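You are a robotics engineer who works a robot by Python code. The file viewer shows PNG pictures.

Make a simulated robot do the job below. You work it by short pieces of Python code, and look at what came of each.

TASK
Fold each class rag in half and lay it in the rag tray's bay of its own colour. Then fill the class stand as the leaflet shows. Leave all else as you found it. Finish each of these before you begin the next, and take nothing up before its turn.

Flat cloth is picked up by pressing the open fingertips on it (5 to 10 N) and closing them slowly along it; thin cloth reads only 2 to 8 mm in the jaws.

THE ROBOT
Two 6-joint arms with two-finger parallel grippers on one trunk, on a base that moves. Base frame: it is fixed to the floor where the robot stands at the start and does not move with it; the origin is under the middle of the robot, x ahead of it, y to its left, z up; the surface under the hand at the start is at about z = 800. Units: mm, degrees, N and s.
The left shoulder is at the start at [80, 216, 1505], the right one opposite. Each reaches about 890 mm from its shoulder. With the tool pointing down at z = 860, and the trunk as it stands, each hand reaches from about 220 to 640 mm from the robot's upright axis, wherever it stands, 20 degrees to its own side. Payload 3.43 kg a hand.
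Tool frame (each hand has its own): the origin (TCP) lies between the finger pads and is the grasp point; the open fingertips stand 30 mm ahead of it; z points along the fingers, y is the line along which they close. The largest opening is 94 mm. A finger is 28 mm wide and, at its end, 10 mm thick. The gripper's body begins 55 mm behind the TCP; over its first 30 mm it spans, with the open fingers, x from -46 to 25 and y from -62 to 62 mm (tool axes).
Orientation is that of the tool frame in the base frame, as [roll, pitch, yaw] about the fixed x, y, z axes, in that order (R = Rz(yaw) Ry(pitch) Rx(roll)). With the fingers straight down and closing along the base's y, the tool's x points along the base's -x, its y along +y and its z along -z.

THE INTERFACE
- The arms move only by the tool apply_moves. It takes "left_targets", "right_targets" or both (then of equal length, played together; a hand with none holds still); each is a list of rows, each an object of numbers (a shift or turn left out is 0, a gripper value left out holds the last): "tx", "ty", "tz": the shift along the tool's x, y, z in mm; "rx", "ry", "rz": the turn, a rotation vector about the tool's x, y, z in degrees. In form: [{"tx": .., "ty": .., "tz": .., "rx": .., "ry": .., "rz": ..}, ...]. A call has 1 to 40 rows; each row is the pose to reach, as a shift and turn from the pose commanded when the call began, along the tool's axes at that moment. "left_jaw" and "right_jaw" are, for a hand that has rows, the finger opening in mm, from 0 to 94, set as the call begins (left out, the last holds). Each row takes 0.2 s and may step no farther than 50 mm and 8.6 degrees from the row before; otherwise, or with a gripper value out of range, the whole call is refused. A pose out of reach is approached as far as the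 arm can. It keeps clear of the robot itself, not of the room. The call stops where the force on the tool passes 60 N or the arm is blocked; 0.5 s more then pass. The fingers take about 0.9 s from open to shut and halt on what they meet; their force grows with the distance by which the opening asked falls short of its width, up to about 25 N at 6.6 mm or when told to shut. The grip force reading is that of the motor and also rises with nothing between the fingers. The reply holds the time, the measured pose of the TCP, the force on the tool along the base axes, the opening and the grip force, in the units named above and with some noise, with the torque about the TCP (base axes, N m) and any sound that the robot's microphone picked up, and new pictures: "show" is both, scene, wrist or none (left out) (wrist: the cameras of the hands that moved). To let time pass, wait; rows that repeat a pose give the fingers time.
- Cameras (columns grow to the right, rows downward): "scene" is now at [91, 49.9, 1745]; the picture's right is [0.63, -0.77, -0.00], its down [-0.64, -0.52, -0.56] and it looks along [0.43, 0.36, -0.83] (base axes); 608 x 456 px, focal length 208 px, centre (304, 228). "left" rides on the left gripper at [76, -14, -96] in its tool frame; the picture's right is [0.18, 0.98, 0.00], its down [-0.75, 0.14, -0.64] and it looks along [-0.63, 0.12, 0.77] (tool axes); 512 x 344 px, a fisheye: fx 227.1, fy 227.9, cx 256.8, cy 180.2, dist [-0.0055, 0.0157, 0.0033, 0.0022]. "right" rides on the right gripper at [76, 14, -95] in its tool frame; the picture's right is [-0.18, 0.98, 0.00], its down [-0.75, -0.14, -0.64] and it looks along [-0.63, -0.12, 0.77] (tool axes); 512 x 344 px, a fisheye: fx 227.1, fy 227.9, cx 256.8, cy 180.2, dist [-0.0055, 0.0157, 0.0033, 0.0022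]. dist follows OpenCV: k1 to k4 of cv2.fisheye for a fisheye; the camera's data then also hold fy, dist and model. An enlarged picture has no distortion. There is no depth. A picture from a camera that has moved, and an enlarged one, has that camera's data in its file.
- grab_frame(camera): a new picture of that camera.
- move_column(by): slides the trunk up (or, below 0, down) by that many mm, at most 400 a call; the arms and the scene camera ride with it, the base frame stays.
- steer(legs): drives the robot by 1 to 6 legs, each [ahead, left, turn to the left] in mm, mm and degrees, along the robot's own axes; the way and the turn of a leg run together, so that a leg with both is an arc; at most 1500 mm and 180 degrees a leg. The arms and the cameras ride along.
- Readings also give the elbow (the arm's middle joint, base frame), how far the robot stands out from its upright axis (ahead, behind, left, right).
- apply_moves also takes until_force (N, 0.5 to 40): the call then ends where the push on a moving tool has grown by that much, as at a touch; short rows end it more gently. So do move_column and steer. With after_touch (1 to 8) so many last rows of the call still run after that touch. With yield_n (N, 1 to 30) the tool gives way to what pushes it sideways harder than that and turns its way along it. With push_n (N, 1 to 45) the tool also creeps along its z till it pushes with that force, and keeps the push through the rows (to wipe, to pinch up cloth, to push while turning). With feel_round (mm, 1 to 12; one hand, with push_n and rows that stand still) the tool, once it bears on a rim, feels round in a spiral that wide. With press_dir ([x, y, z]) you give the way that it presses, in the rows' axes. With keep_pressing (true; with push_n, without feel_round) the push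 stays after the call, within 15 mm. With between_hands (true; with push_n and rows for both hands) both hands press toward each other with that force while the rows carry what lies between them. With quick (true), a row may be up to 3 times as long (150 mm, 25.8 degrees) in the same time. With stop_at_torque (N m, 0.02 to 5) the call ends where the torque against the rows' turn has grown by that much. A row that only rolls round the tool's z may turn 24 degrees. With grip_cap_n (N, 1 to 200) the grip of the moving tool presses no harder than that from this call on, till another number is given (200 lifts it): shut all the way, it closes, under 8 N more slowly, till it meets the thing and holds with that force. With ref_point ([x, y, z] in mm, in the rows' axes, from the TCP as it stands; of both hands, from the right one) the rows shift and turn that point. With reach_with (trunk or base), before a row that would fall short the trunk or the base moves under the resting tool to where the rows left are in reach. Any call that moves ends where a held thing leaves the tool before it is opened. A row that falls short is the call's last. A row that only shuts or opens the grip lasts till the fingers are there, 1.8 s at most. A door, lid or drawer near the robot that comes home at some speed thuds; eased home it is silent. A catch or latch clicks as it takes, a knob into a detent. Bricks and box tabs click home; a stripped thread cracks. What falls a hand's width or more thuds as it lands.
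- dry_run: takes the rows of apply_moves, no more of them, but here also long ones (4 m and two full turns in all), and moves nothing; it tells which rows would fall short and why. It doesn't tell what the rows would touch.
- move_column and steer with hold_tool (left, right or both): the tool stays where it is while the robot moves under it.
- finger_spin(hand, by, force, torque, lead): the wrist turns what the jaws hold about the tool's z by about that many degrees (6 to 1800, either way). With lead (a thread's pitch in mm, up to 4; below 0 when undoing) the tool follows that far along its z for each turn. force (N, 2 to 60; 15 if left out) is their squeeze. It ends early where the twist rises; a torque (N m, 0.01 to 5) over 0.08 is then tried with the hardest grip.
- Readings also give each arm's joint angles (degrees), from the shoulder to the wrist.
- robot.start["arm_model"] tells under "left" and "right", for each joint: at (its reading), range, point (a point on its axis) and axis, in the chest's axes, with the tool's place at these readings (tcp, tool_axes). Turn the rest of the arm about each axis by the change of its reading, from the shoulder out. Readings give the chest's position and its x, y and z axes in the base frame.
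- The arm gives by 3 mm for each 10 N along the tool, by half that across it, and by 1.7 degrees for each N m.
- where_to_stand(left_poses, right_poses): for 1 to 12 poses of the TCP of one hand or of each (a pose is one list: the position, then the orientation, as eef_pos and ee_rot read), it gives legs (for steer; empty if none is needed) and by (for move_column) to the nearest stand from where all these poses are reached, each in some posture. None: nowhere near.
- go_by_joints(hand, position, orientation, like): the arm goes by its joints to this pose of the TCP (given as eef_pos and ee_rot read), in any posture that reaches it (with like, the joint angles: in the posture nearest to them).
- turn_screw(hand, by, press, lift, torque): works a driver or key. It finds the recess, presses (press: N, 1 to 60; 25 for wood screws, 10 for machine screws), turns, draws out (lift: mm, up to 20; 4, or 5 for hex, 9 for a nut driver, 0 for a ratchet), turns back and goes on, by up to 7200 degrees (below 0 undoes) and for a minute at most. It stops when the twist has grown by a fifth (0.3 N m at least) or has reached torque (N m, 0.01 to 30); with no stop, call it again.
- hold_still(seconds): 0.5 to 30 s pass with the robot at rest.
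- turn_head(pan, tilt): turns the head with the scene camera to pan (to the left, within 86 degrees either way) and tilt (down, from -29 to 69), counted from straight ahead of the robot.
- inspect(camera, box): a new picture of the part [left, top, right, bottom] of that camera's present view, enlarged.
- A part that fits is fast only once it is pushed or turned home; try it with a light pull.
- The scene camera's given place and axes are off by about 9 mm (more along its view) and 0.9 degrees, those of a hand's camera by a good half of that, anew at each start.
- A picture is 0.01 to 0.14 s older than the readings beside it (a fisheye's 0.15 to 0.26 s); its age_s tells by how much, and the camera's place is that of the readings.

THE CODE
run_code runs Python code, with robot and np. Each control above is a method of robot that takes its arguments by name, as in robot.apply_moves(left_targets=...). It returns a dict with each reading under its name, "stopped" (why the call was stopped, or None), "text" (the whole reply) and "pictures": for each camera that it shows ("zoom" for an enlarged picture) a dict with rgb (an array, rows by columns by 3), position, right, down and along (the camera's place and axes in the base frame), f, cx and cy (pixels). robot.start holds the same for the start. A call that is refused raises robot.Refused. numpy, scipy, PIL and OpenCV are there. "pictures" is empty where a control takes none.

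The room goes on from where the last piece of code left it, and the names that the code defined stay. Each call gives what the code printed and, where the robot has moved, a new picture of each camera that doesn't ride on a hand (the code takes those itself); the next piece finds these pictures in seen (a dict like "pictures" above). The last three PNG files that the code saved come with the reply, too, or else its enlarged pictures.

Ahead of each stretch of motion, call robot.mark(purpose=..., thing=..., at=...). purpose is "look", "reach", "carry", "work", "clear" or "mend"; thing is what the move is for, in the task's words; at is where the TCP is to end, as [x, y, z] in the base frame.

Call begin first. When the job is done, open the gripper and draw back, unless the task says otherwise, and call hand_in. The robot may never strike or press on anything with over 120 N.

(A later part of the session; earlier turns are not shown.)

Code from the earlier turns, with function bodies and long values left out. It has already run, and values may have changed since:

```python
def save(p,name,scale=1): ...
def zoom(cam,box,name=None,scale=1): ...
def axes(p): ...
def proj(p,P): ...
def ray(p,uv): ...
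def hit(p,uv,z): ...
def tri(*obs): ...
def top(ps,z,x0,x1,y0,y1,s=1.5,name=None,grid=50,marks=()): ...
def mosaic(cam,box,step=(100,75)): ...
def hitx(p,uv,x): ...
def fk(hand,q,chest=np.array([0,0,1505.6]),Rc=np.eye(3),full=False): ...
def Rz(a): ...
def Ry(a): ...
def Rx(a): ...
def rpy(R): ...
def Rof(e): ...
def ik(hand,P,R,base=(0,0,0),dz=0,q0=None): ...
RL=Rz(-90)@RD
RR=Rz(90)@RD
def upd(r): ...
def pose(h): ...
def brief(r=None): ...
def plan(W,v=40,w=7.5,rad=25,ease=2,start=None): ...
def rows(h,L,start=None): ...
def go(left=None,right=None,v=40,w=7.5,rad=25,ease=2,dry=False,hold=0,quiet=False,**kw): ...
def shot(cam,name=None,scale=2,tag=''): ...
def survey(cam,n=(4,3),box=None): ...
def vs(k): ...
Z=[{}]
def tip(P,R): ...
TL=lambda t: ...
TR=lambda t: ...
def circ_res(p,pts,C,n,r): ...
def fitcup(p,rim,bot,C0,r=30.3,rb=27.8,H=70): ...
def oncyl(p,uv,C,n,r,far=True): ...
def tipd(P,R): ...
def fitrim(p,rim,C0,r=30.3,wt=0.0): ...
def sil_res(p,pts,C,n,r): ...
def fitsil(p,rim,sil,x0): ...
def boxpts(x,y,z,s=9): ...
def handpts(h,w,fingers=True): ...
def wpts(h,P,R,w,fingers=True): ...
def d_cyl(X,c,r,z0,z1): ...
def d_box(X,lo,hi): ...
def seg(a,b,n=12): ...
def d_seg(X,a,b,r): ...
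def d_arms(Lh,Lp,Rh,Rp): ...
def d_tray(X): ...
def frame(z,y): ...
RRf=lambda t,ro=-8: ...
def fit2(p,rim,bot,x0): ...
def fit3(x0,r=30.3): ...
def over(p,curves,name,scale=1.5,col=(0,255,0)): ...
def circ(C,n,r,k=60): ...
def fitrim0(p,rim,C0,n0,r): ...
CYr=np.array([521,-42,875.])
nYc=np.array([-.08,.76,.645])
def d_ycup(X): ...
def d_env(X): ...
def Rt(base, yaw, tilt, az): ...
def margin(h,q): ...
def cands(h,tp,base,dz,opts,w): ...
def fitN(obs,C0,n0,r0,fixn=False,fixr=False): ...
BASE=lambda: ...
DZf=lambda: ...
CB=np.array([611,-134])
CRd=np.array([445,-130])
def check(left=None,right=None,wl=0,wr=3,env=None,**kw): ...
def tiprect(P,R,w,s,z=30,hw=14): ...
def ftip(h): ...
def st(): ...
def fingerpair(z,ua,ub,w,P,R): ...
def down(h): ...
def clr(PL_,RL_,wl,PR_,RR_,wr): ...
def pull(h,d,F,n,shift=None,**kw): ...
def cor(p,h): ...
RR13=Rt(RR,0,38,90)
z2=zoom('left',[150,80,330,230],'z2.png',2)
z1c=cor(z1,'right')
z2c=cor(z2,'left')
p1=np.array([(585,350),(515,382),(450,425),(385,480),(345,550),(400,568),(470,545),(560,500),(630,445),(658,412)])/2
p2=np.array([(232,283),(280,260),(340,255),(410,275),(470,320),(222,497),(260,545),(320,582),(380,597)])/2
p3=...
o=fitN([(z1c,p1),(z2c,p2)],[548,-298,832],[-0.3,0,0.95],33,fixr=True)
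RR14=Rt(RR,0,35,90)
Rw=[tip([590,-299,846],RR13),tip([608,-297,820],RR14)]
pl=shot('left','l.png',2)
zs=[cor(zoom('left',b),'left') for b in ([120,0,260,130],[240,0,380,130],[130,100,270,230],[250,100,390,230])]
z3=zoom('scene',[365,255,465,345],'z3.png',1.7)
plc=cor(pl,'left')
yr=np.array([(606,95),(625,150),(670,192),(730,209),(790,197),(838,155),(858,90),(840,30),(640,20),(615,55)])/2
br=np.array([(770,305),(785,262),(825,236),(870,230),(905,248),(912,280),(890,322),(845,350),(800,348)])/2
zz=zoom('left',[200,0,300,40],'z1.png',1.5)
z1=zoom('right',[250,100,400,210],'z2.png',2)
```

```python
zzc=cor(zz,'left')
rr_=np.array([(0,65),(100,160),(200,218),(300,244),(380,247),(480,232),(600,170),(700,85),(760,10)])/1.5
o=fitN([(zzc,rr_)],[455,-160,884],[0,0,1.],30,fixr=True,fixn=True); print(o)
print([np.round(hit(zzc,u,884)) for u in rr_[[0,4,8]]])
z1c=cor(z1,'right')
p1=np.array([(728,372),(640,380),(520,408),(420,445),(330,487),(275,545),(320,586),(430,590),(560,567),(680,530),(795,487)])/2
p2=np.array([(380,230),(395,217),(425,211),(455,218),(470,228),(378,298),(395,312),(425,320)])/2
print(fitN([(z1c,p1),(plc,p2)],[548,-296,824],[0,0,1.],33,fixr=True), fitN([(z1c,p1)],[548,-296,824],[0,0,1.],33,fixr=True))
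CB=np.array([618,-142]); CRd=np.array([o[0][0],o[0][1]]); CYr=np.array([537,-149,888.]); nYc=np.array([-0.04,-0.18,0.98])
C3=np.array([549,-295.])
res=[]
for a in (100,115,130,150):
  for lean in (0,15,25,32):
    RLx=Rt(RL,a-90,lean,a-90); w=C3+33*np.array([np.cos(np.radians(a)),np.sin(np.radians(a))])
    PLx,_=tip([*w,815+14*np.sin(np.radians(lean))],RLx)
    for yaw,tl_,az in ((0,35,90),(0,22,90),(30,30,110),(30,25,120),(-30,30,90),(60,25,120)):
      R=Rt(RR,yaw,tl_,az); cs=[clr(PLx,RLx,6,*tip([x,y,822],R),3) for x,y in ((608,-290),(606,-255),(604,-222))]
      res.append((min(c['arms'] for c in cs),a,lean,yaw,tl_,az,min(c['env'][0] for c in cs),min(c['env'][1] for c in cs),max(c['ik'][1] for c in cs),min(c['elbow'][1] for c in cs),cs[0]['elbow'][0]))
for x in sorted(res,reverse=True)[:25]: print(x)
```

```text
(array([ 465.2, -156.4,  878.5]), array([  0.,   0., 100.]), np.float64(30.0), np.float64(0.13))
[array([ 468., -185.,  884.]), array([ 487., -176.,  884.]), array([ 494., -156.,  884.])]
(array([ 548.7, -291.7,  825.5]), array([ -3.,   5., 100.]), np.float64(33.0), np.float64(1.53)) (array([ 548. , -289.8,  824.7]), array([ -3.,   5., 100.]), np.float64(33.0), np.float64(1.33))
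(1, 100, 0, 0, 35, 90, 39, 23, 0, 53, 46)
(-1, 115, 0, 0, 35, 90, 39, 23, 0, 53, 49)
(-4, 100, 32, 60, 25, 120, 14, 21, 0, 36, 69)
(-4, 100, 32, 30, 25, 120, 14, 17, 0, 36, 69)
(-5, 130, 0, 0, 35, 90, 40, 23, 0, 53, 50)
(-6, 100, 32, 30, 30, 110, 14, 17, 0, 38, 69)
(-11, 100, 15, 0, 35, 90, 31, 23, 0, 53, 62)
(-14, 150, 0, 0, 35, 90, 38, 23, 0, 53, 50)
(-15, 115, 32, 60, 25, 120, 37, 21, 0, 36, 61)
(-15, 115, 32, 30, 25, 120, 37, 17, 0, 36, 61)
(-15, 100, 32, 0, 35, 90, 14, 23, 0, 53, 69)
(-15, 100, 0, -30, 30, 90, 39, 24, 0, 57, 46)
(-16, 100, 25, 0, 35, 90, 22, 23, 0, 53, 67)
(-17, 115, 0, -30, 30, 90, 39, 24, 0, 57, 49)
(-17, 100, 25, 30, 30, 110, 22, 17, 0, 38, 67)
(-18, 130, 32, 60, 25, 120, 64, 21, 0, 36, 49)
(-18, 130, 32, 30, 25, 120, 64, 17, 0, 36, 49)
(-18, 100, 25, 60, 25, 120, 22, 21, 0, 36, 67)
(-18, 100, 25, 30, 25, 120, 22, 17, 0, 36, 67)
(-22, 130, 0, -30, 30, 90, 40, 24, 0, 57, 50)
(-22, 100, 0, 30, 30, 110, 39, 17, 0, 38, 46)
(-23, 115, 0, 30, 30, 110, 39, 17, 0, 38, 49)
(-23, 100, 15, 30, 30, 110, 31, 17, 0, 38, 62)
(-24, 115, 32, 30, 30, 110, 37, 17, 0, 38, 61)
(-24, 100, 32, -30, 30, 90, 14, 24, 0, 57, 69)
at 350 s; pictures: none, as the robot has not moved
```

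```python
C3=np.array([549,-294.])
res=[]
for a in (85,100,115):
  for lean in (-8,0,12,25):
   for rad_ in (0,8):
    RLx=Rt(Rt(RL,a-90,lean,a-90),0,rad_,a+180); w=C3+33*np.array([np.cos(np.radians(a)),np.sin(np.radians(a))])
    PLx,_=tip([*w,815+14*abs(np.sin(np.radians(lean)))],RLx)
    for yaw,tl_,az in ((0,35,90),(0,45,90),(0,52,85),(20,35,100),(-15,45,80)):
      R=Rt(RR,yaw,tl_,az); z=803.5+14*np.sin(np.radians(tl_))+4; cs=[clr(PLx,RLx,6,*tip([x,y,z],R),3) for x,y in ((612,-285),(618,-262),(618,-238))]
      res.append((min(c['arms'] for c in cs),a,lean,rad_,yaw,tl_,az,min(c['env'][0] for c in cs),min(c['env'][1] for c in cs),max(c['ik'][1] for c in cs),min(c['elbow'][1] for c in cs),cs[0]['elbow'][0],min(c['zmin'][1] for c in cs)))
for x in sorted(res,reverse=True)[:25]: print(x)
```

```text
(29, 100, 25, 8, 20, 35, 100, 8, 7, 0, 35, 74, 806)
(24, 100, 25, 8, 0, 45, 90, 8, 12, 0, 38, 74, 807)
(22, 115, 25, 8, 0, 52, 85, 20, 14, 0, 37, 70, 807)
(22, 100, 25, 8, 0, 52, 85, 8, 14, 0, 37, 74, 807)
(21, 85, 25, 8, 20, 35, 100, 8, 7, 0, 35, 75, 806)
(21, 85, 25, 8, 0, 52, 85, 8, 14, 0, 37, 75, 807)
(20, 85, 25, 8, 0, 45, 90, 8, 12, 0, 38, 75, 807)
(18, 115, 25, 8, 0, 45, 90, 20, 12, 0, 38, 70, 807)
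(17, 115, 12, 8, 0, 52, 85, 21, 14, 0, 37, 67, 807)
(15, 115, 0, 8, 0, 52, 85, 25, 14, 0, 37, 60, 807)
(15, 100, 12, 8, 0, 52, 85, 19, 14, 0, 37, 67, 807)
(14, 115, 12, 8, 20, 35, 100, 21, 7, 0, 35, 67, 806)
(14, 100, 25, 0, 0, 52, 85, 22, 14, 0, 37, 67, 807)
(14, 100, 25, 0, 0, 45, 90, 22, 12, 0, 38, 67, 807)
(14, 100, 0, 8, 0, 52, 85, 24, 14, 0, 37, 56, 807)
(14, 85, 25, 0, 20, 35, 100, 22, 7, 0, 35, 71, 806)
(13, 115, 25, 8, -15, 45, 80, 20, 17, 0, 52, 70, 807)
(13, 85, 25, 0, 0, 52, 85, 22, 14, 0, 37, 71, 807)
(13, 85, 25, 0, 0, 45, 90, 22, 12, 0, 38, 71, 807)
(11, 100, 25, 8, 0, 35, 90, 8, 12, 0, 48, 74, 808)
(11, 100, 25, 8, -15, 45, 80, 8, 17, 0, 52, 74, 807)
(10, 115, -8, 8, 0, 52, 85, 26, 14, 0, 37, 53, 807)
(10, 85, 25, 8, -15, 45, 80, 8, 17, 0, 52, 75, 807)
(8, 115, 12, 8, 0, 45, 90, 21, 12, 0, 38, 67, 807)
(8, 115, -8, 8, 20, 35, 100, 26, 7, 0, 35, 53, 806)
at 350 s; pictures: none, as the robot has not moved
```

```python
a=100
RLx=Rt(Rt(RL,a-90,21,a-90),0,4,a+180); w=C3+33*np.array([np.cos(np.radians(a)),np.sin(np.radians(a))])
RR15=Rt(RR,0,45,90)
Lw=[tip([w[0]-8,w[1]+2,862],RLx),tip([w[0]-3,w[1],838],RLx)]
Rw=[tip([608,-296,822],Rt(RR,0,40,90)),tip([608,-294,821],RR15)]
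print(check(Lw,Rw,20,3,v=14)[:,:3].round().T)
robot.mark(purpose='reach',thing='dish under the yellow rag, to steady it',at=[float(v) for v in tip([*w,817],RLx)[0]])
r=go(left=Lw,right=Rw,v=14,ease=1,rad=12,left_jaw=20)
z2=zoom('left',[170,70,340,200],'z2.png',2); z1=zoom('right',[250,100,400,210],'z1.png',2)
z2c=cor(z2,'left'); top([z2c],824,490,620,-350,-220,s=6,name='t1.png',grid=10,marks=[(w[0],w[1])]); st()
```

```text
rows 8 min envL,envR,arms,-ikL,-ikR [30. 22. 39. -0. -0.] at [0 7 7 0 6]
[[30. 34. 42. 50. 56. 49. 41. 37.]
 [23. 23. 23. 23. 23. 23. 23. 22.]
 [71. 67. 61. 55. 49. 43. 40. 39.]]
t 351.8 stopped: None chest [   0.3 -149.5 1372.2]
  left [ 530.5 -262.9  863.8] [158.6   4.2 100. ] F [0.  0.5 0.5] w 19.6 g 0.0 q [-41.  24.  73. -14. -80. -38.]
  right [ 607.2 -314.5  842.7] [179.9  45.  -90.4] F [1.1 0.3 1.4] w 1.8 g 25.0 q [  10.   34.   44.   44.  -88. -106.]
  > left joints allow a turn about the tool's z of: [130.0, -210.0]
  > right joints allow a turn about the tool's z of: [270.0, -60.0]
t 351.8 None | L tip [ 541.6 -263.   835.9] F [0.0, 0.5, 0.5] w 19.6 | R tip [ 607.3 -293.3  821.5] F [1.1, 0.3, 1.4] w 1.8
at 352 s; pictures: scene, z2.png, z1.png, t1.png
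```

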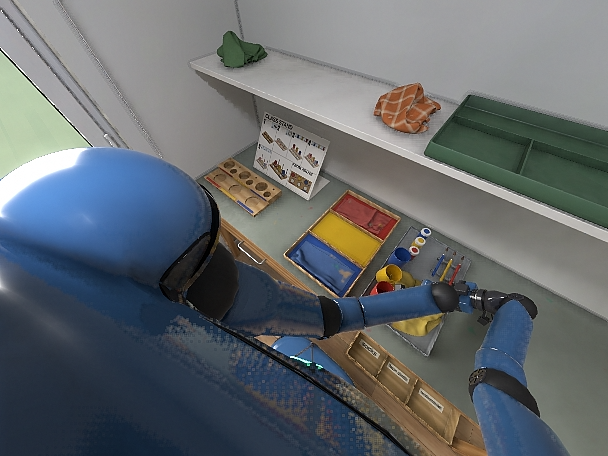

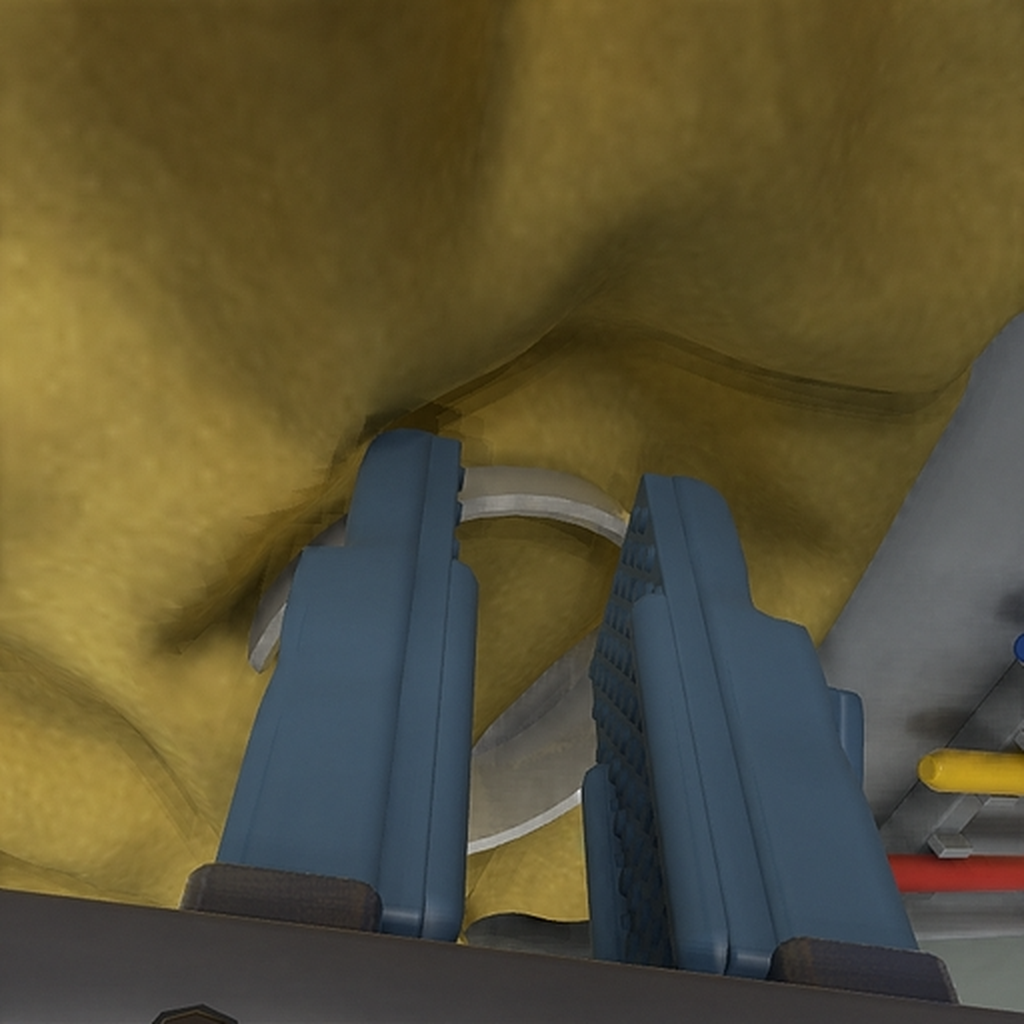

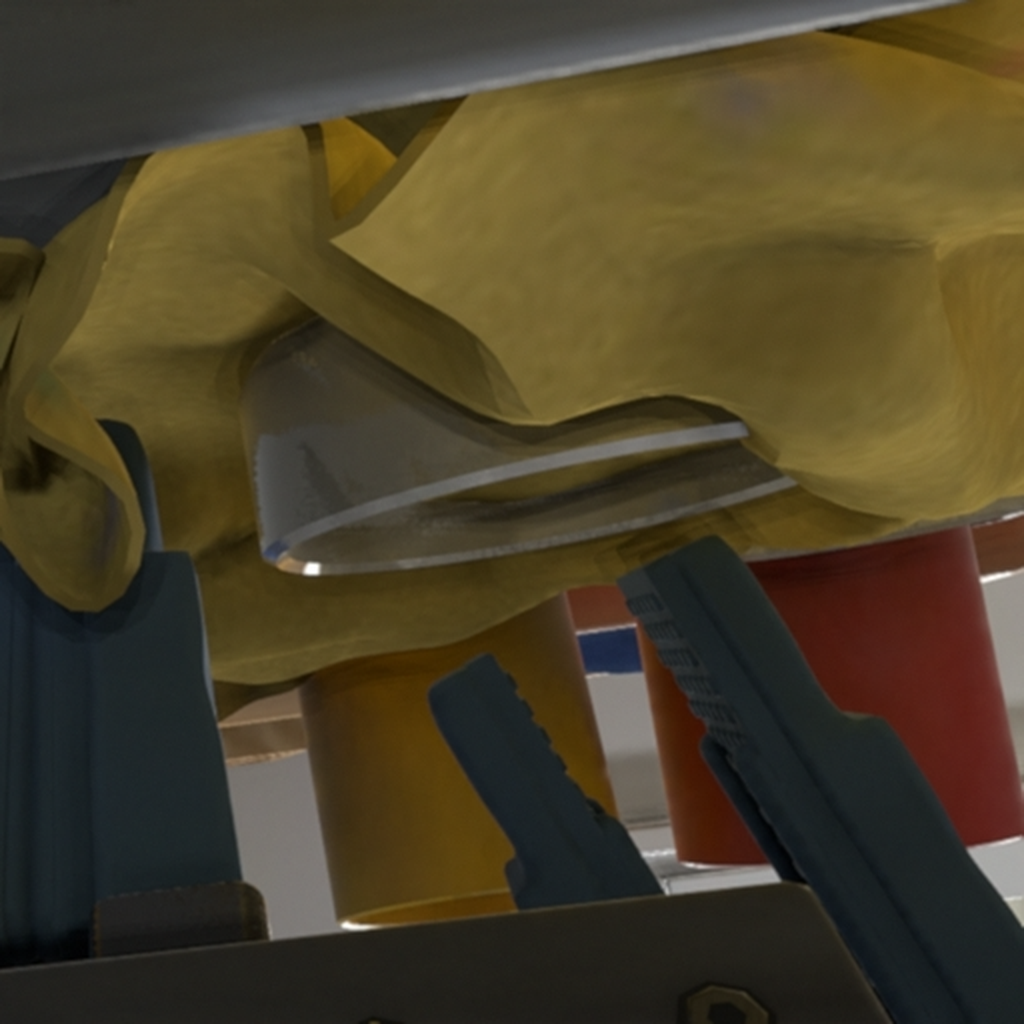

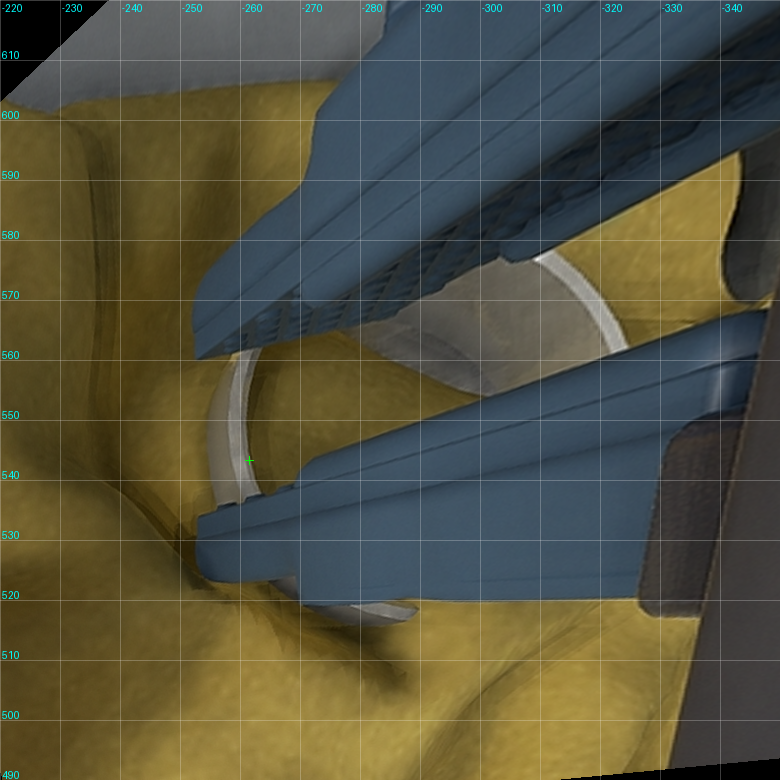

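```python
C3=np.array([549,-293.])
res=[]
for a in (60,75,90,105,120):
 for flip in (0,-180):
  for lean in (-12,0,12,24):
   for rad_ in (0,8):
    RLx=Rt(Rt(RL,a+flip,lean,a-90),0,rad_,a+180); w=C3+33*np.array([np.cos(np.radians(a)),np.sin(np.radians(a))])
    PLx,_=tip([*w,813+14*abs(np.sin(np.radians(lean)))],RLx)
    for yaw,tl_,az in ((0,45,90),(0,52,85),(20,38,100)):
      R=Rt(RR,yaw,tl_,az); z=803.5+14*np.sin(np.radians(tl_))+4; cs=[clr(PLx,RLx,6,*tip([x,y,z],R),3) for x,y in ((612,-285),(618,-240))]
      res.append((min(c['arms'] for c in cs),a,flip,lean,rad_,yaw,tl_,az,min(c['env'][0] for c in cs),min(c['env'][1] for c in cs),max(max(c['ik']) for c in cs),min(c['elbow'][1] for c in cs),cs[0]['elbow'][0],min(c['zmin'][1] for c in cs)))
for x in sorted(res,reverse=True)[:25]: print(x)
```

```text
(29, 75, -180, 24, 8, 20, 38, 100, 1, 8, 0, 32, 74, 806)
(28, 90, 0, 24, 8, 20, 38, 100, 8, 8, 0, 32, 75, 806)
(28, 90, -180, 24, 8, 20, 38, 100, 8, 8, 0, 32, 75, 806)
(28, 75, 0, 24, 8, 20, 38, 100, 1, 8, 0, 32, 74, 806)
(27, 90, 0, 24, 0, 20, 38, 100, 19, 8, 0, 32, 70, 806)
(27, 90, -180, 24, 0, 20, 38, 100, 19, 8, 0, 32, 70, 806)
(27, 75, 0, 24, 0, 20, 38, 100, 12, 8, 0, 32, 71, 806)
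(23, 105, 0, 24, 8, 20, 38, 100, 18, 8, 0, 32, 73, 806)
(23, 105, -180, 24, 8, 20, 38, 100, 18, 8, 0, 32, 73, 806)
(21, 75, 0, 24, 8, 0, 45, 90, 1, 12, 0, 40, 74, 807)
(21, 75, -180, 24, 8, 0, 45, 90, 1, 12, 0, 40, 74, 807)
(20, 90, 0, 24, 8, 0, 45, 90, 8, 12, 0, 40, 75, 807)
(20, 90, -180, 24, 8, 0, 45, 90, 8, 12, 0, 40, 75, 807)
(20, 75, 0, 24, 8, 0, 52, 85, 1, 14, 0, 39, 74, 807)
(20, 75, 0, 24, 0, 0, 45, 90, 12, 12, 0, 40, 71, 807)
(20, 75, -180, 24, 8, 0, 52, 85, 1, 14, 0, 39, 74, 807)
(20, 75, -180, 24, 0, 0, 45, 90, 12, 12, 0, 40, 71, 807)
(19, 90, 0, 24, 0, 0, 45, 90, 19, 12, 0, 40, 70, 807)
(19, 90, -180, 24, 0, 0, 45, 90, 19, 12, 0, 40, 70, 807)
(18, 60, 0, 24, 0, 20, 38, 100, 6, 8, 0, 32, 71, 806)
(17, 75, -180, 24, 0, 20, 38, 100, 12, 8, 0, 32, 71, 806)
(16, 105, 0, 24, 8, 0, 45, 90, 18, 12, 0, 40, 73, 807)
(16, 105, -180, 24, 8, 0, 45, 90, 18, 12, 0, 40, 73, 807)
(16, 90, 0, 24, 8, 0, 52, 85, 8, 14, 0, 39, 75, 807)
(16, 90, -180, 24, 8, 0, 52, 85, 8, 14, 0, 39, 75, 807)
at 352 s; pictures: none, as the robot has not moved
```

```python
a=95
RLx=Rt(RL,a,24,a-90); w=C3+33*np.array([np.cos(np.radians(a)),np.sin(np.radians(a))])
Rm=Rt(RL,50,23,8)
Lw=[tip([w[0]-6,w[1],846],Rm),tip([w[0]-3,w[1],838],RLx)]
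print(check(Lw,[pose('right')]*2,20,3,v=14)[:,:3].round().T)
robot.mark(purpose='reach',thing='dish under the yellow rag, to steady it',at=[float(v) for v in tip([*w,818],RLx)[0]])
r=go(left=Lw,v=14,w=8.3,ease=1,rad=5,left_jaw=20)
z2=zoom('left',[170,70,340,200],'z2.png',2); z1=zoom('right',[250,100,400,210],'z1.png',2)
z2c=cor(z2,'left'); top([z2c],824,490,620,-350,-220,s=6,name='t1.png',grid=10,marks=[(w[0],w[1])]); st()
```

```text
rows 13 min envL,envR,arms,-ikL,-ikR [27. 23. 29. -0. -0.] at [12  0 11  3  0]
[[33. 32. 35. 38. 40. 43. 48. 50. 44. 37. 31. 28. 27.]
 [23. 23. 23. 23. 23. 23. 23. 23. 23. 23. 23. 23. 23.]
 [36. 38. 41. 44. 45. 47. 47. 44. 38. 32. 29. 29. 30.]]
t 354.4 stopped: None chest [   0.4 -149.5 1372.2]
  left [ 530.5 -262.3  867.1] [ 179.8   23.6 -174.7] F [ 0.4  0.4 -0.3] w 19.6 g 0.1 q [-42.  24.  73. -18. -81.  48.]
  right [ 607.2 -314.4  842.6] [179.9  45.  -90.4] F [ 0.7 -0.6  1.9] w 1.8 g 25.1 q [  10.   34.   44.   44.  -88. -106.]
  > left joints allow a turn about the tool's z of: [220.0, -120.0]
t 354.4 None | L tip [ 542.4 -261.1  839.6] F [0.4, 0.4, -0.3] w 19.6 | R tip [ 607.3 -293.2  821.4] F [0.7, -0.6, 1.9] w 1.8
at 354 s; pictures: scene, z2.png, z1.png, t1.png
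```

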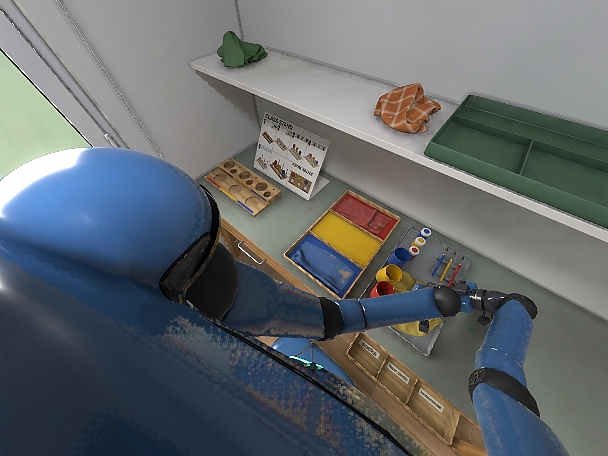

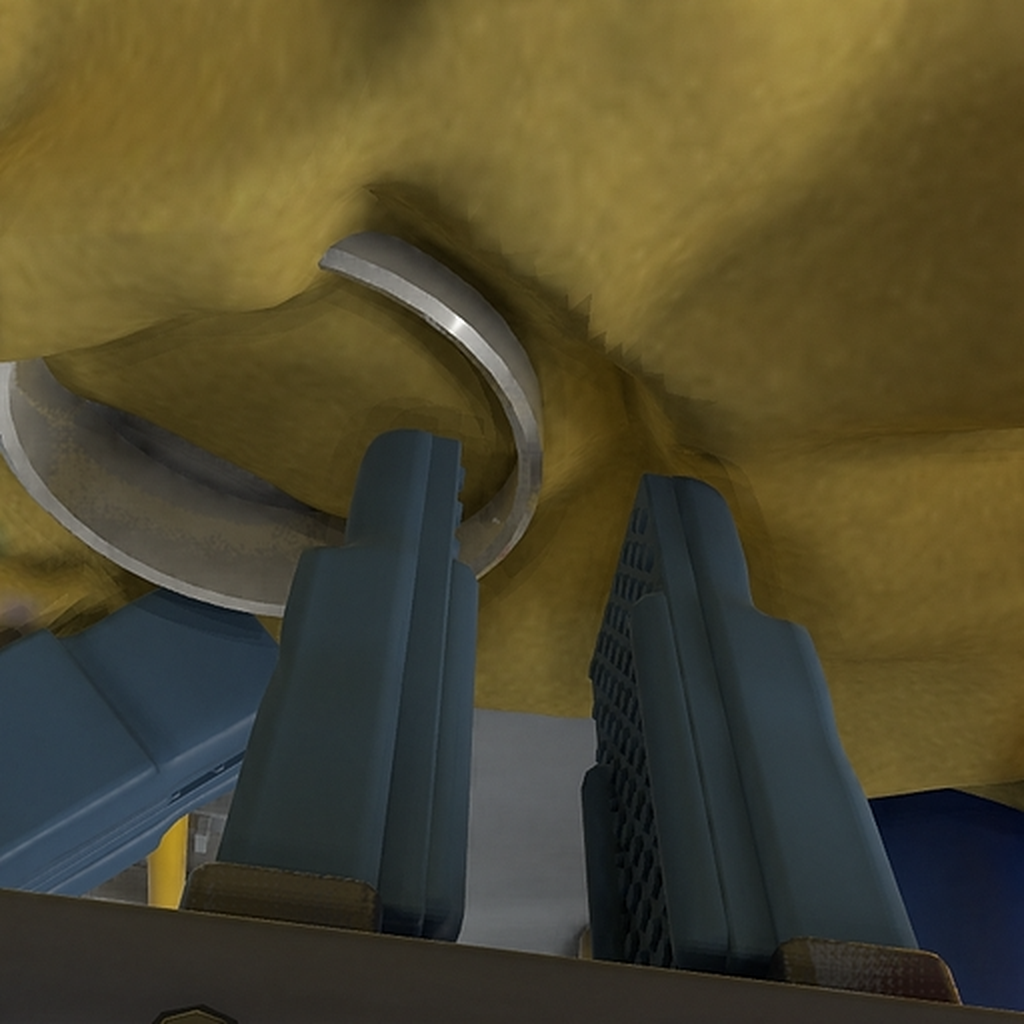

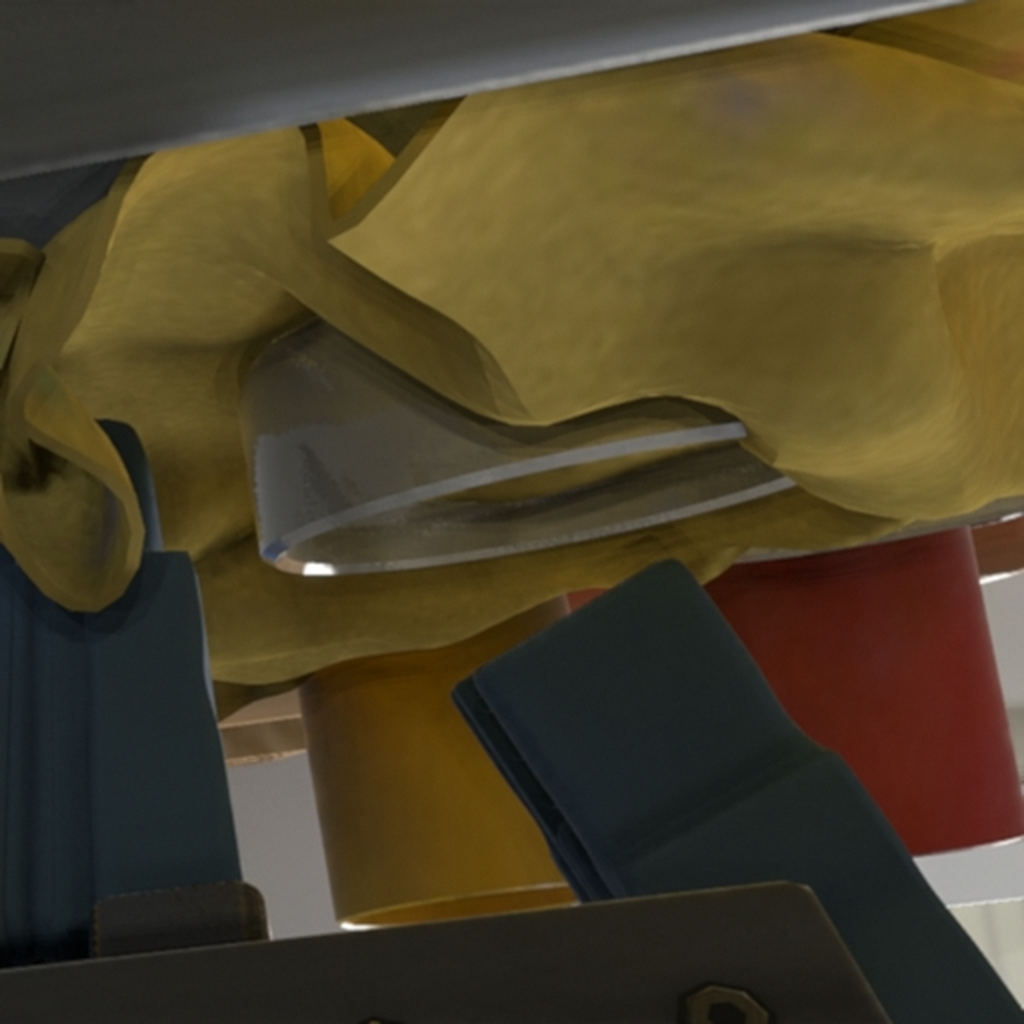

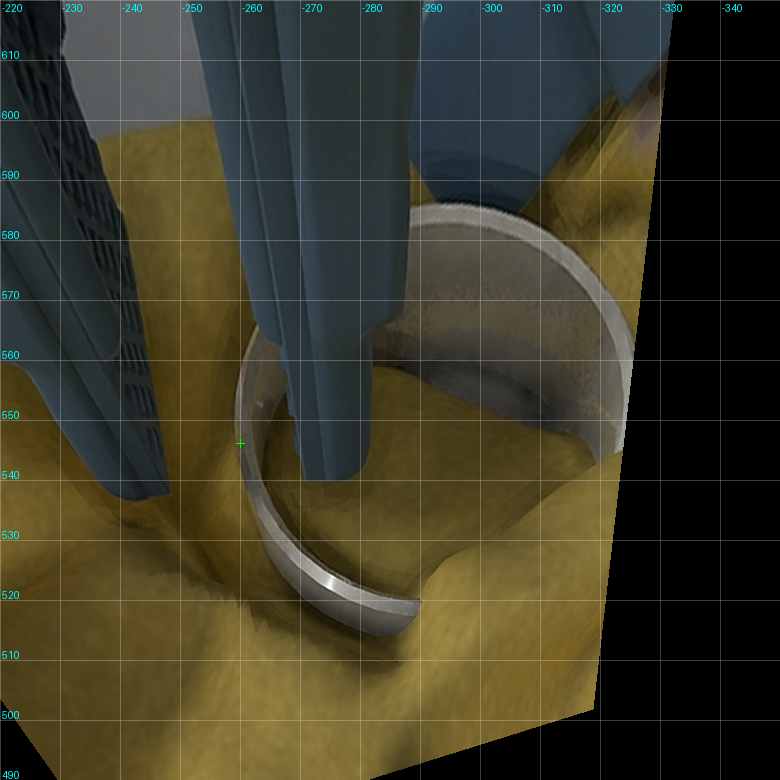

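```python
RLx=Rt(RL,94,24,4)
r=go(left=[tip([551,-261.5,818.5],RLx)],v=8,ease=1,until_force=6)
r=upd(robot.apply_moves(left_targets=Z*2,left_jaw=0,grip_cap_n=20)); st()
Rw=[tip([614,-280,819],RR15),tip([617,-262,818.5],RR15),tip([619,-243,818.5],RR15)]
print(check([pose('left')]*3,Rw,6,3,v=5)[:,:3].round().T)
z2=zoom('left',[130,70,340,210],'z2.png',2)
```

```text
t 355.8 stopped: None chest [   0.4 -149.5 1372.3]
  left [ 538.7 -261.6  845.4] [-180.    23.7 -176. ] F [ 0.6 -0.2  0.6] w 19.7 g 0.1 q [-42.  25.  68. -17. -76.  47.]
  right [ 607.2 -314.4  842.6] [179.9  45.  -90.4] F [ 0.4 -0.9  1.1] w 1.8 g 24.6 q [  10.   34.   44.   44.  -88. -106.]
  > left joints allow a turn about the tool's z of: [220.0, -120.0]
t 357.2 None | L tip [ 550.8 -261.   818.2] F [0.5, 0.3, 1.7] w 6.8 | R tip [ 607.3 -293.2  821.4] F [1.4, 1.2, 1.1] w 1.8
rows 13 min envL,envR,arms,-ikL,-ikR [21. 12. 11. -0. -0.] at [ 0 12  4  0  5]
[[21. 21. 21. 21. 21. 21. 21. 21. 21. 21. 21. 21. 21.]
 [23. 21. 20. 18. 17. 15. 14. 14. 13. 13. 12. 12. 12.]
 [14. 13. 12. 11. 11. 11. 13. 13. 14. 14. 15. 15. 15.]]
at 357 s; pictures: scene, z2.png
```

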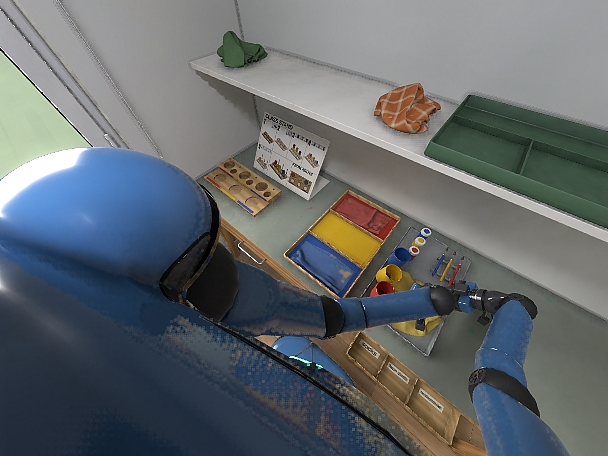

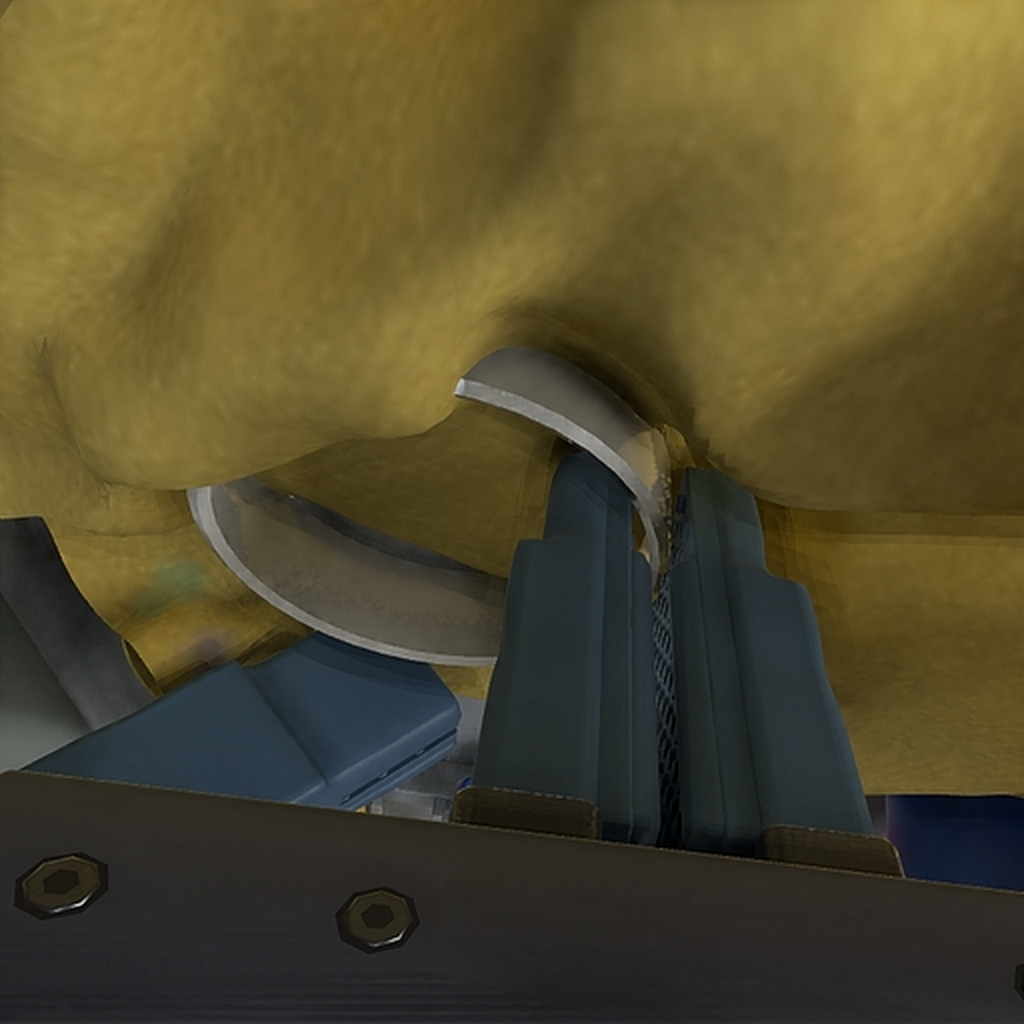

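```python
PL,RLq=pose('left'); tl=ftip('left')
RLy=Ry(-6)@RLq; c=np.array([518,-293,804.]); tl2=c+Ry(-6)@(tl-c); print(tl2, RLy[:,2])
Rw=[tip([613,-281,819],RR15),tip([617,-260,818.5],RR15),tip([620,-235,818.5],RR15)]
Lw=[tip(tl2,RLy)]*3
print(check(Lw,Rw,6,3,v=5)[:,:3].round().T)
robot.mark(purpose='mend',thing='yellow rag caught under a dish',at=[float(v) for v in Rw[-1][0]])
r=go(left=Lw,right=Rw,v=4.5,ease=0,rad=8,until_force=12)
z2=zoom('left',[130,70,340,210],'z2.png',2); z1=zoom('right',[220,90,420,220],'z1.png',2); st()
```

```text
[ 549.2 -261.   821.6] [ 0.5  0.  -0.9]
rows 14 min envL,envR,arms,-ikL,-ikR [17. 11. 14. -0. -0.] at [ 7 13  1  3  0]
[[21. 20. 19. 18. 18. 18. 17. 17. 17. 17. 17. 17. 17. 17.]
 [23. 22. 20. 18. 17. 16. 15. 14. 13. 12. 12. 11. 11. 11.]
 [15. 14. 16. 17. 19. 21. 22. 24. 24. 25. 26. 26. 24. 24.]]
t 360.1 stopped: stopped in row 12 (right hand): the force on the tool changed by as much as was asked; the commanded pose now lies on the row's line, as far along as the tool got chest [  -0.  -149.7 1372.2]
  left [ 537.3 -257.3  848.9] [ 179.7   30.5 -174.4] F [3.  3.3 0.1] w 7.3 g 20.7 q [-43.  22.  70. -24. -73.  52.]
  right [ 615.5 -275.7  840. ] [179.5  44.6 -89.6] F [-2.3 -3.2  4.3] w 2.3 g 25.0 q [   6.   36.   39.   44.  -84. -105.]
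  > left joints allow a turn about the tool's z of: [220.0, -120.0]
  > right joints allow a turn about the tool's z of: [270.0, -60.0]
  > stopped in row 12 (right hand): the force on the tool changed by as much as was asked; the commanded pose now lies on the row's line, as far along as the tool got
t 360.1 stopped in row 12 (right hand): the force on the tool changed by as much as was asked; the commanded pose now lies on the row's line, as far along as the tool got | L tip [ 552.4 -255.7  823.1] F [3.0, 3.3, 0.1] w 7.3 | R tip [ 615.1 -254.6  818.6] F [-2.3, -3.2, 4.3] w 2.3
at 360 s; pictures: scene, z2.png, z1.png
```

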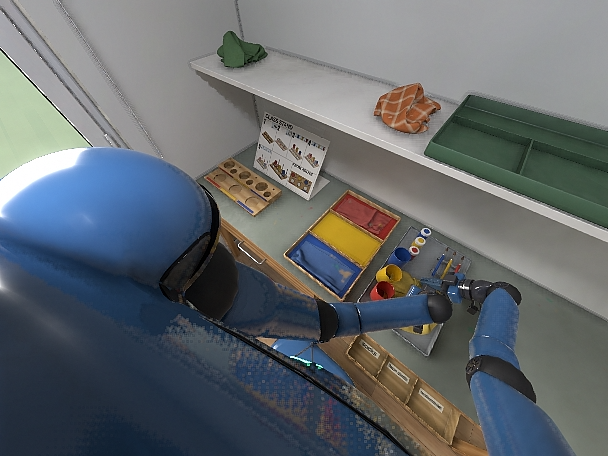

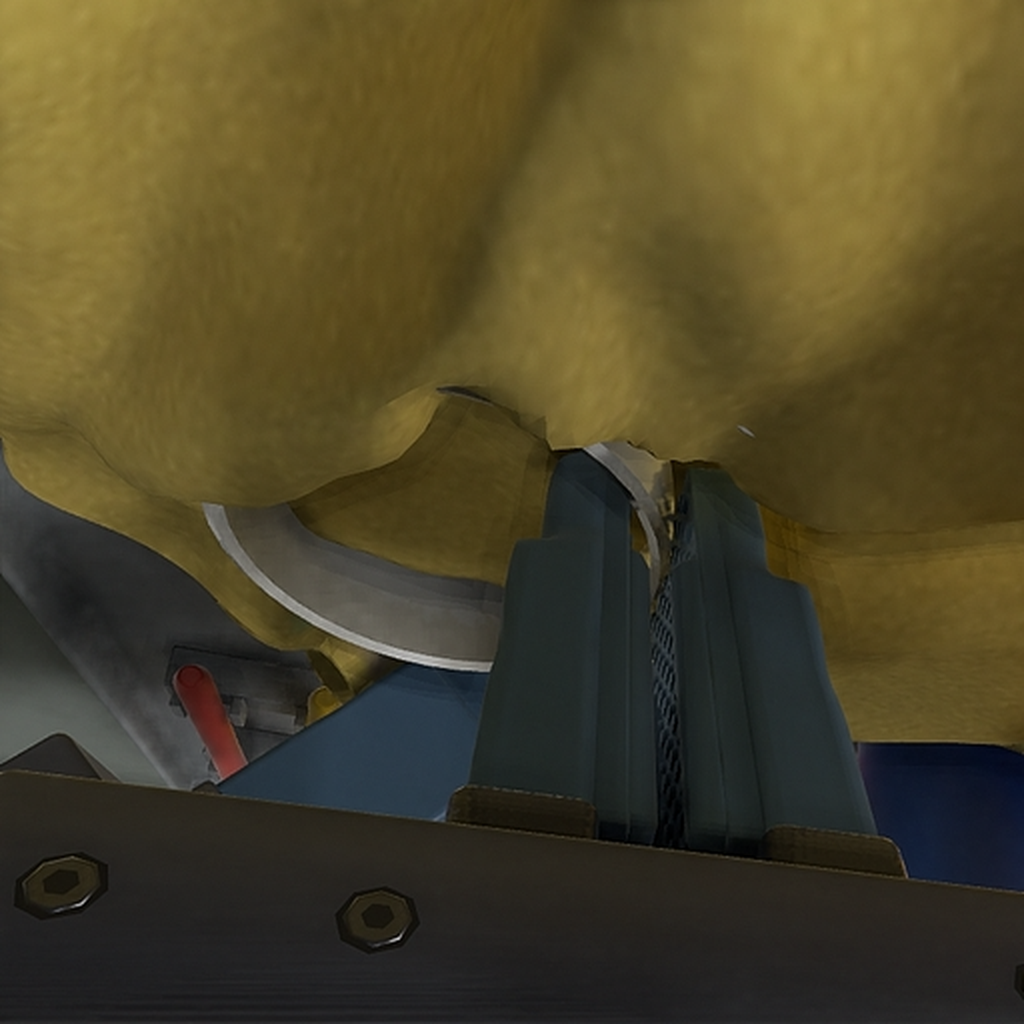

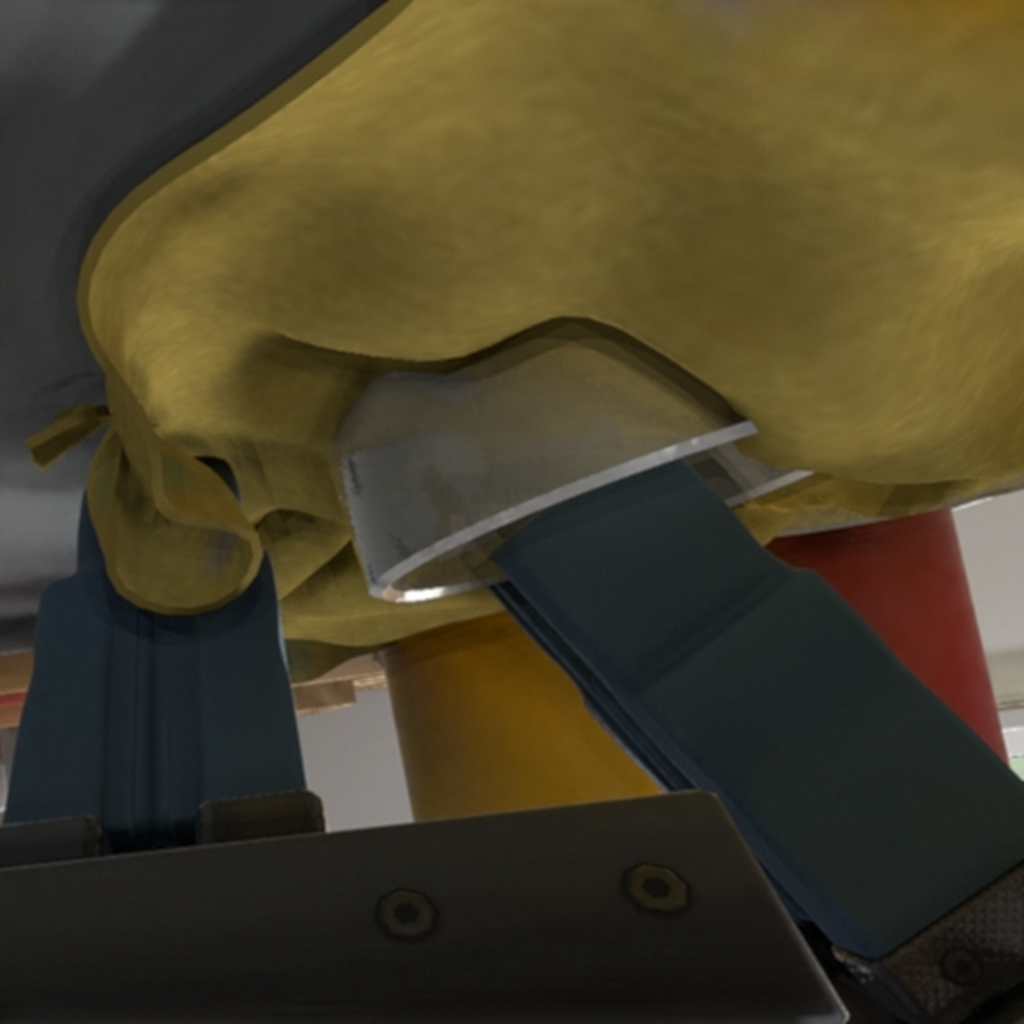

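```python
RLx=Rt(RL,94,24,4)
robot.mark(purpose='mend',thing='yellow rag caught in a dish',at=[float(v) for v in tip([558,-303,830],Rt(RL,5,15,-85))[0]])
r=go(left=[tip([549,-261,818.5],RLx)],right=[tip([606,-298,823],RR15)],v=12,ease=1)
r=upd(robot.apply_moves(left_targets=Z,left_jaw=17))
RLp=Rt(RL,5,16,-85)
Lw=[tip([545,-261,842],RLx),tip([548,-280,848],Rt(RL,50,15,-40)),tip([556,-296,838],RLp)]
print(check(Lw,[pose('right')]*3,17,3,v=14,rad=8)[:,:3].round().T)
```

```text
t 361.5 stopped: None chest [   0.5 -149.6 1372.2]
  left [ 535.4 -262.5  847. ] [-179.7   23.9 -176.4] F [-0.3  0.4  0.9] w 6.6 g 18.4 q [-42.  24.  68. -17. -76.  47.]
  right [ 610.1 -319.7  841.4] [-178.9   45.4  -89.9] F [-0.5  0.1  0.2] w 2.2 g 24.8 q [  11.   34.   43.   45.  -87. -107.]
  > left joints allow a turn about the tool's z of: [220.0, -120.0]
  > right joints allow a turn about the tool's z of: [280.0, -60.0]
rows 16 min envL,envR,arms,-ikL,-ikR [21. 20. 15. -0. -0.] at [ 0  0 15 12  0]
[[21. 25. 32. 36. 42. 42. 43. 45. 45. 42. 40. 38. 36. 36. 34. 34.]
 [20. 20. 20. 20. 20. 20. 20. 20. 20. 20. 20. 20. 20. 20. 20. 20.]
 [25. 31. 37. 38. 38. 39. 38. 37. 34. 29. 23. 19. 16. 15. 15. 15.]]
at 362 s; pictures: scene
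```

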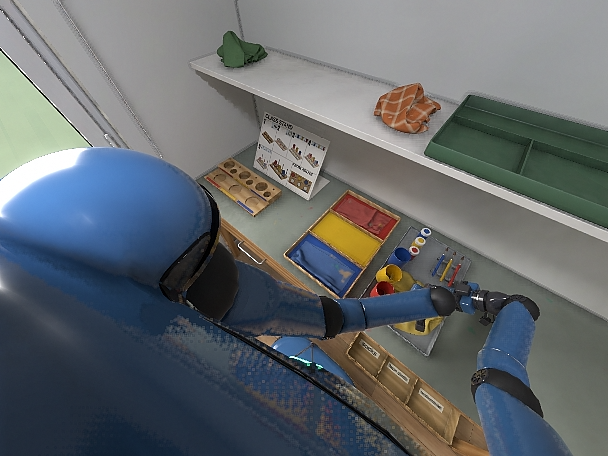

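```python
for lean in (16,20,24):
  for yaw in (0,10,20):
    R=Rt(RL,yaw,lean,yaw-90); P,_=tip([558,-303,807+14*np.sin(np.radians(lean))],R)
    print(lean,yaw,[(c['arms'],c['env'][0]) for c in [clr(P,R,0,*tip(t,RR15),3) for t in ([610,-298,823],[606,-300,850],[612,-303,865],[598,-305,865])]])
r=go(left=Lw[:1],v=12,ease=0)
RLp=Rt(RL,5,19,-85)
r=go(left=[Lw[1],tip([556,-294,838],RLp)],v=14,w=8.3,ease=1,rad=8,left_jaw=0)
z2=zoom('left',[170,70,340,200],'z2.png',2)
z2c=cor(z2,'left'); top([z2c],824,490,620,-350,-220,s=6,name='t1.png',grid=10); z1=zoom('right',[220,90,420,220],'z1.png',2); st()
```

```text
16 0 [(13, 9), (12, 9), (10, 9), (5, 9)]
16 10 [(12, 9), (14, 9), (13, 9), (8, 9)]
16 20 [(14, 15), (15, 15), (12, 15), (9, 15)]
20 0 [(15, 0), (14, 0), (14, 0), (11, 0)]
20 10 [(15, 0), (17, 0), (17, 0), (13, 0)]
20 20 [(15, 9), (19, 9), (18, 9), (15, 9)]
24 0 [(15, -6), (16, -6), (20, -6), (11, -6)]
24 10 [(15, -4), (19, -4), (23, -4), (14, -4)]
24 20 [(16, 4), (19, 4), (25, 4), (17, 4)]
t 363.1 stopped: None chest [   0.3 -149.5 1372.2]
  left [ 531.9 -262.   867.6] [-180.    24.2 -176.1] F [-0.1 -0.7  0.2] w 16.5 g 0.0 q [-42.  23.  73. -18. -80.  47.]
  right [ 610.1 -319.5  841.4] [-178.9   45.3  -89.9] F [-0.1  0.   0.1] w 2.0 g 25.0 q [  11.   34.   43.   45.  -87. -107.]
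  > left joints allow a turn about the tool's z of: [210.0, -120.0]
t 366.0 stopped: None chest [   0.7 -149.6 1372.2]
  left [ 558.2 -285.8  866.7] [179.8  18.9  94.8] F [-0.6  1.2 -0.5] w 0.0 g 19.3 q [-31.  34.  57.  15. -80. -55.]
  right [ 610.2 -319.5  841.2] [-178.9   45.4  -89.9] F [-0.5 -0.4 -0.3] w 2.0 g 24.7 q [  11.   34.   43.   45.  -87. -107.]
  > left joints allow a turn about the tool's z of: [110.0, -220.0]
t 366.0 None | L tip [ 559.1 -295.5  838.3] F [-0.6, 1.2, -0.5] w 0.0 | R tip [ 610.7 -298.1  820.1] F [-0.5, -0.4, -0.3] w 2.0
at 366 s; pictures: scene, z2.png, t1.png, z1.png
```

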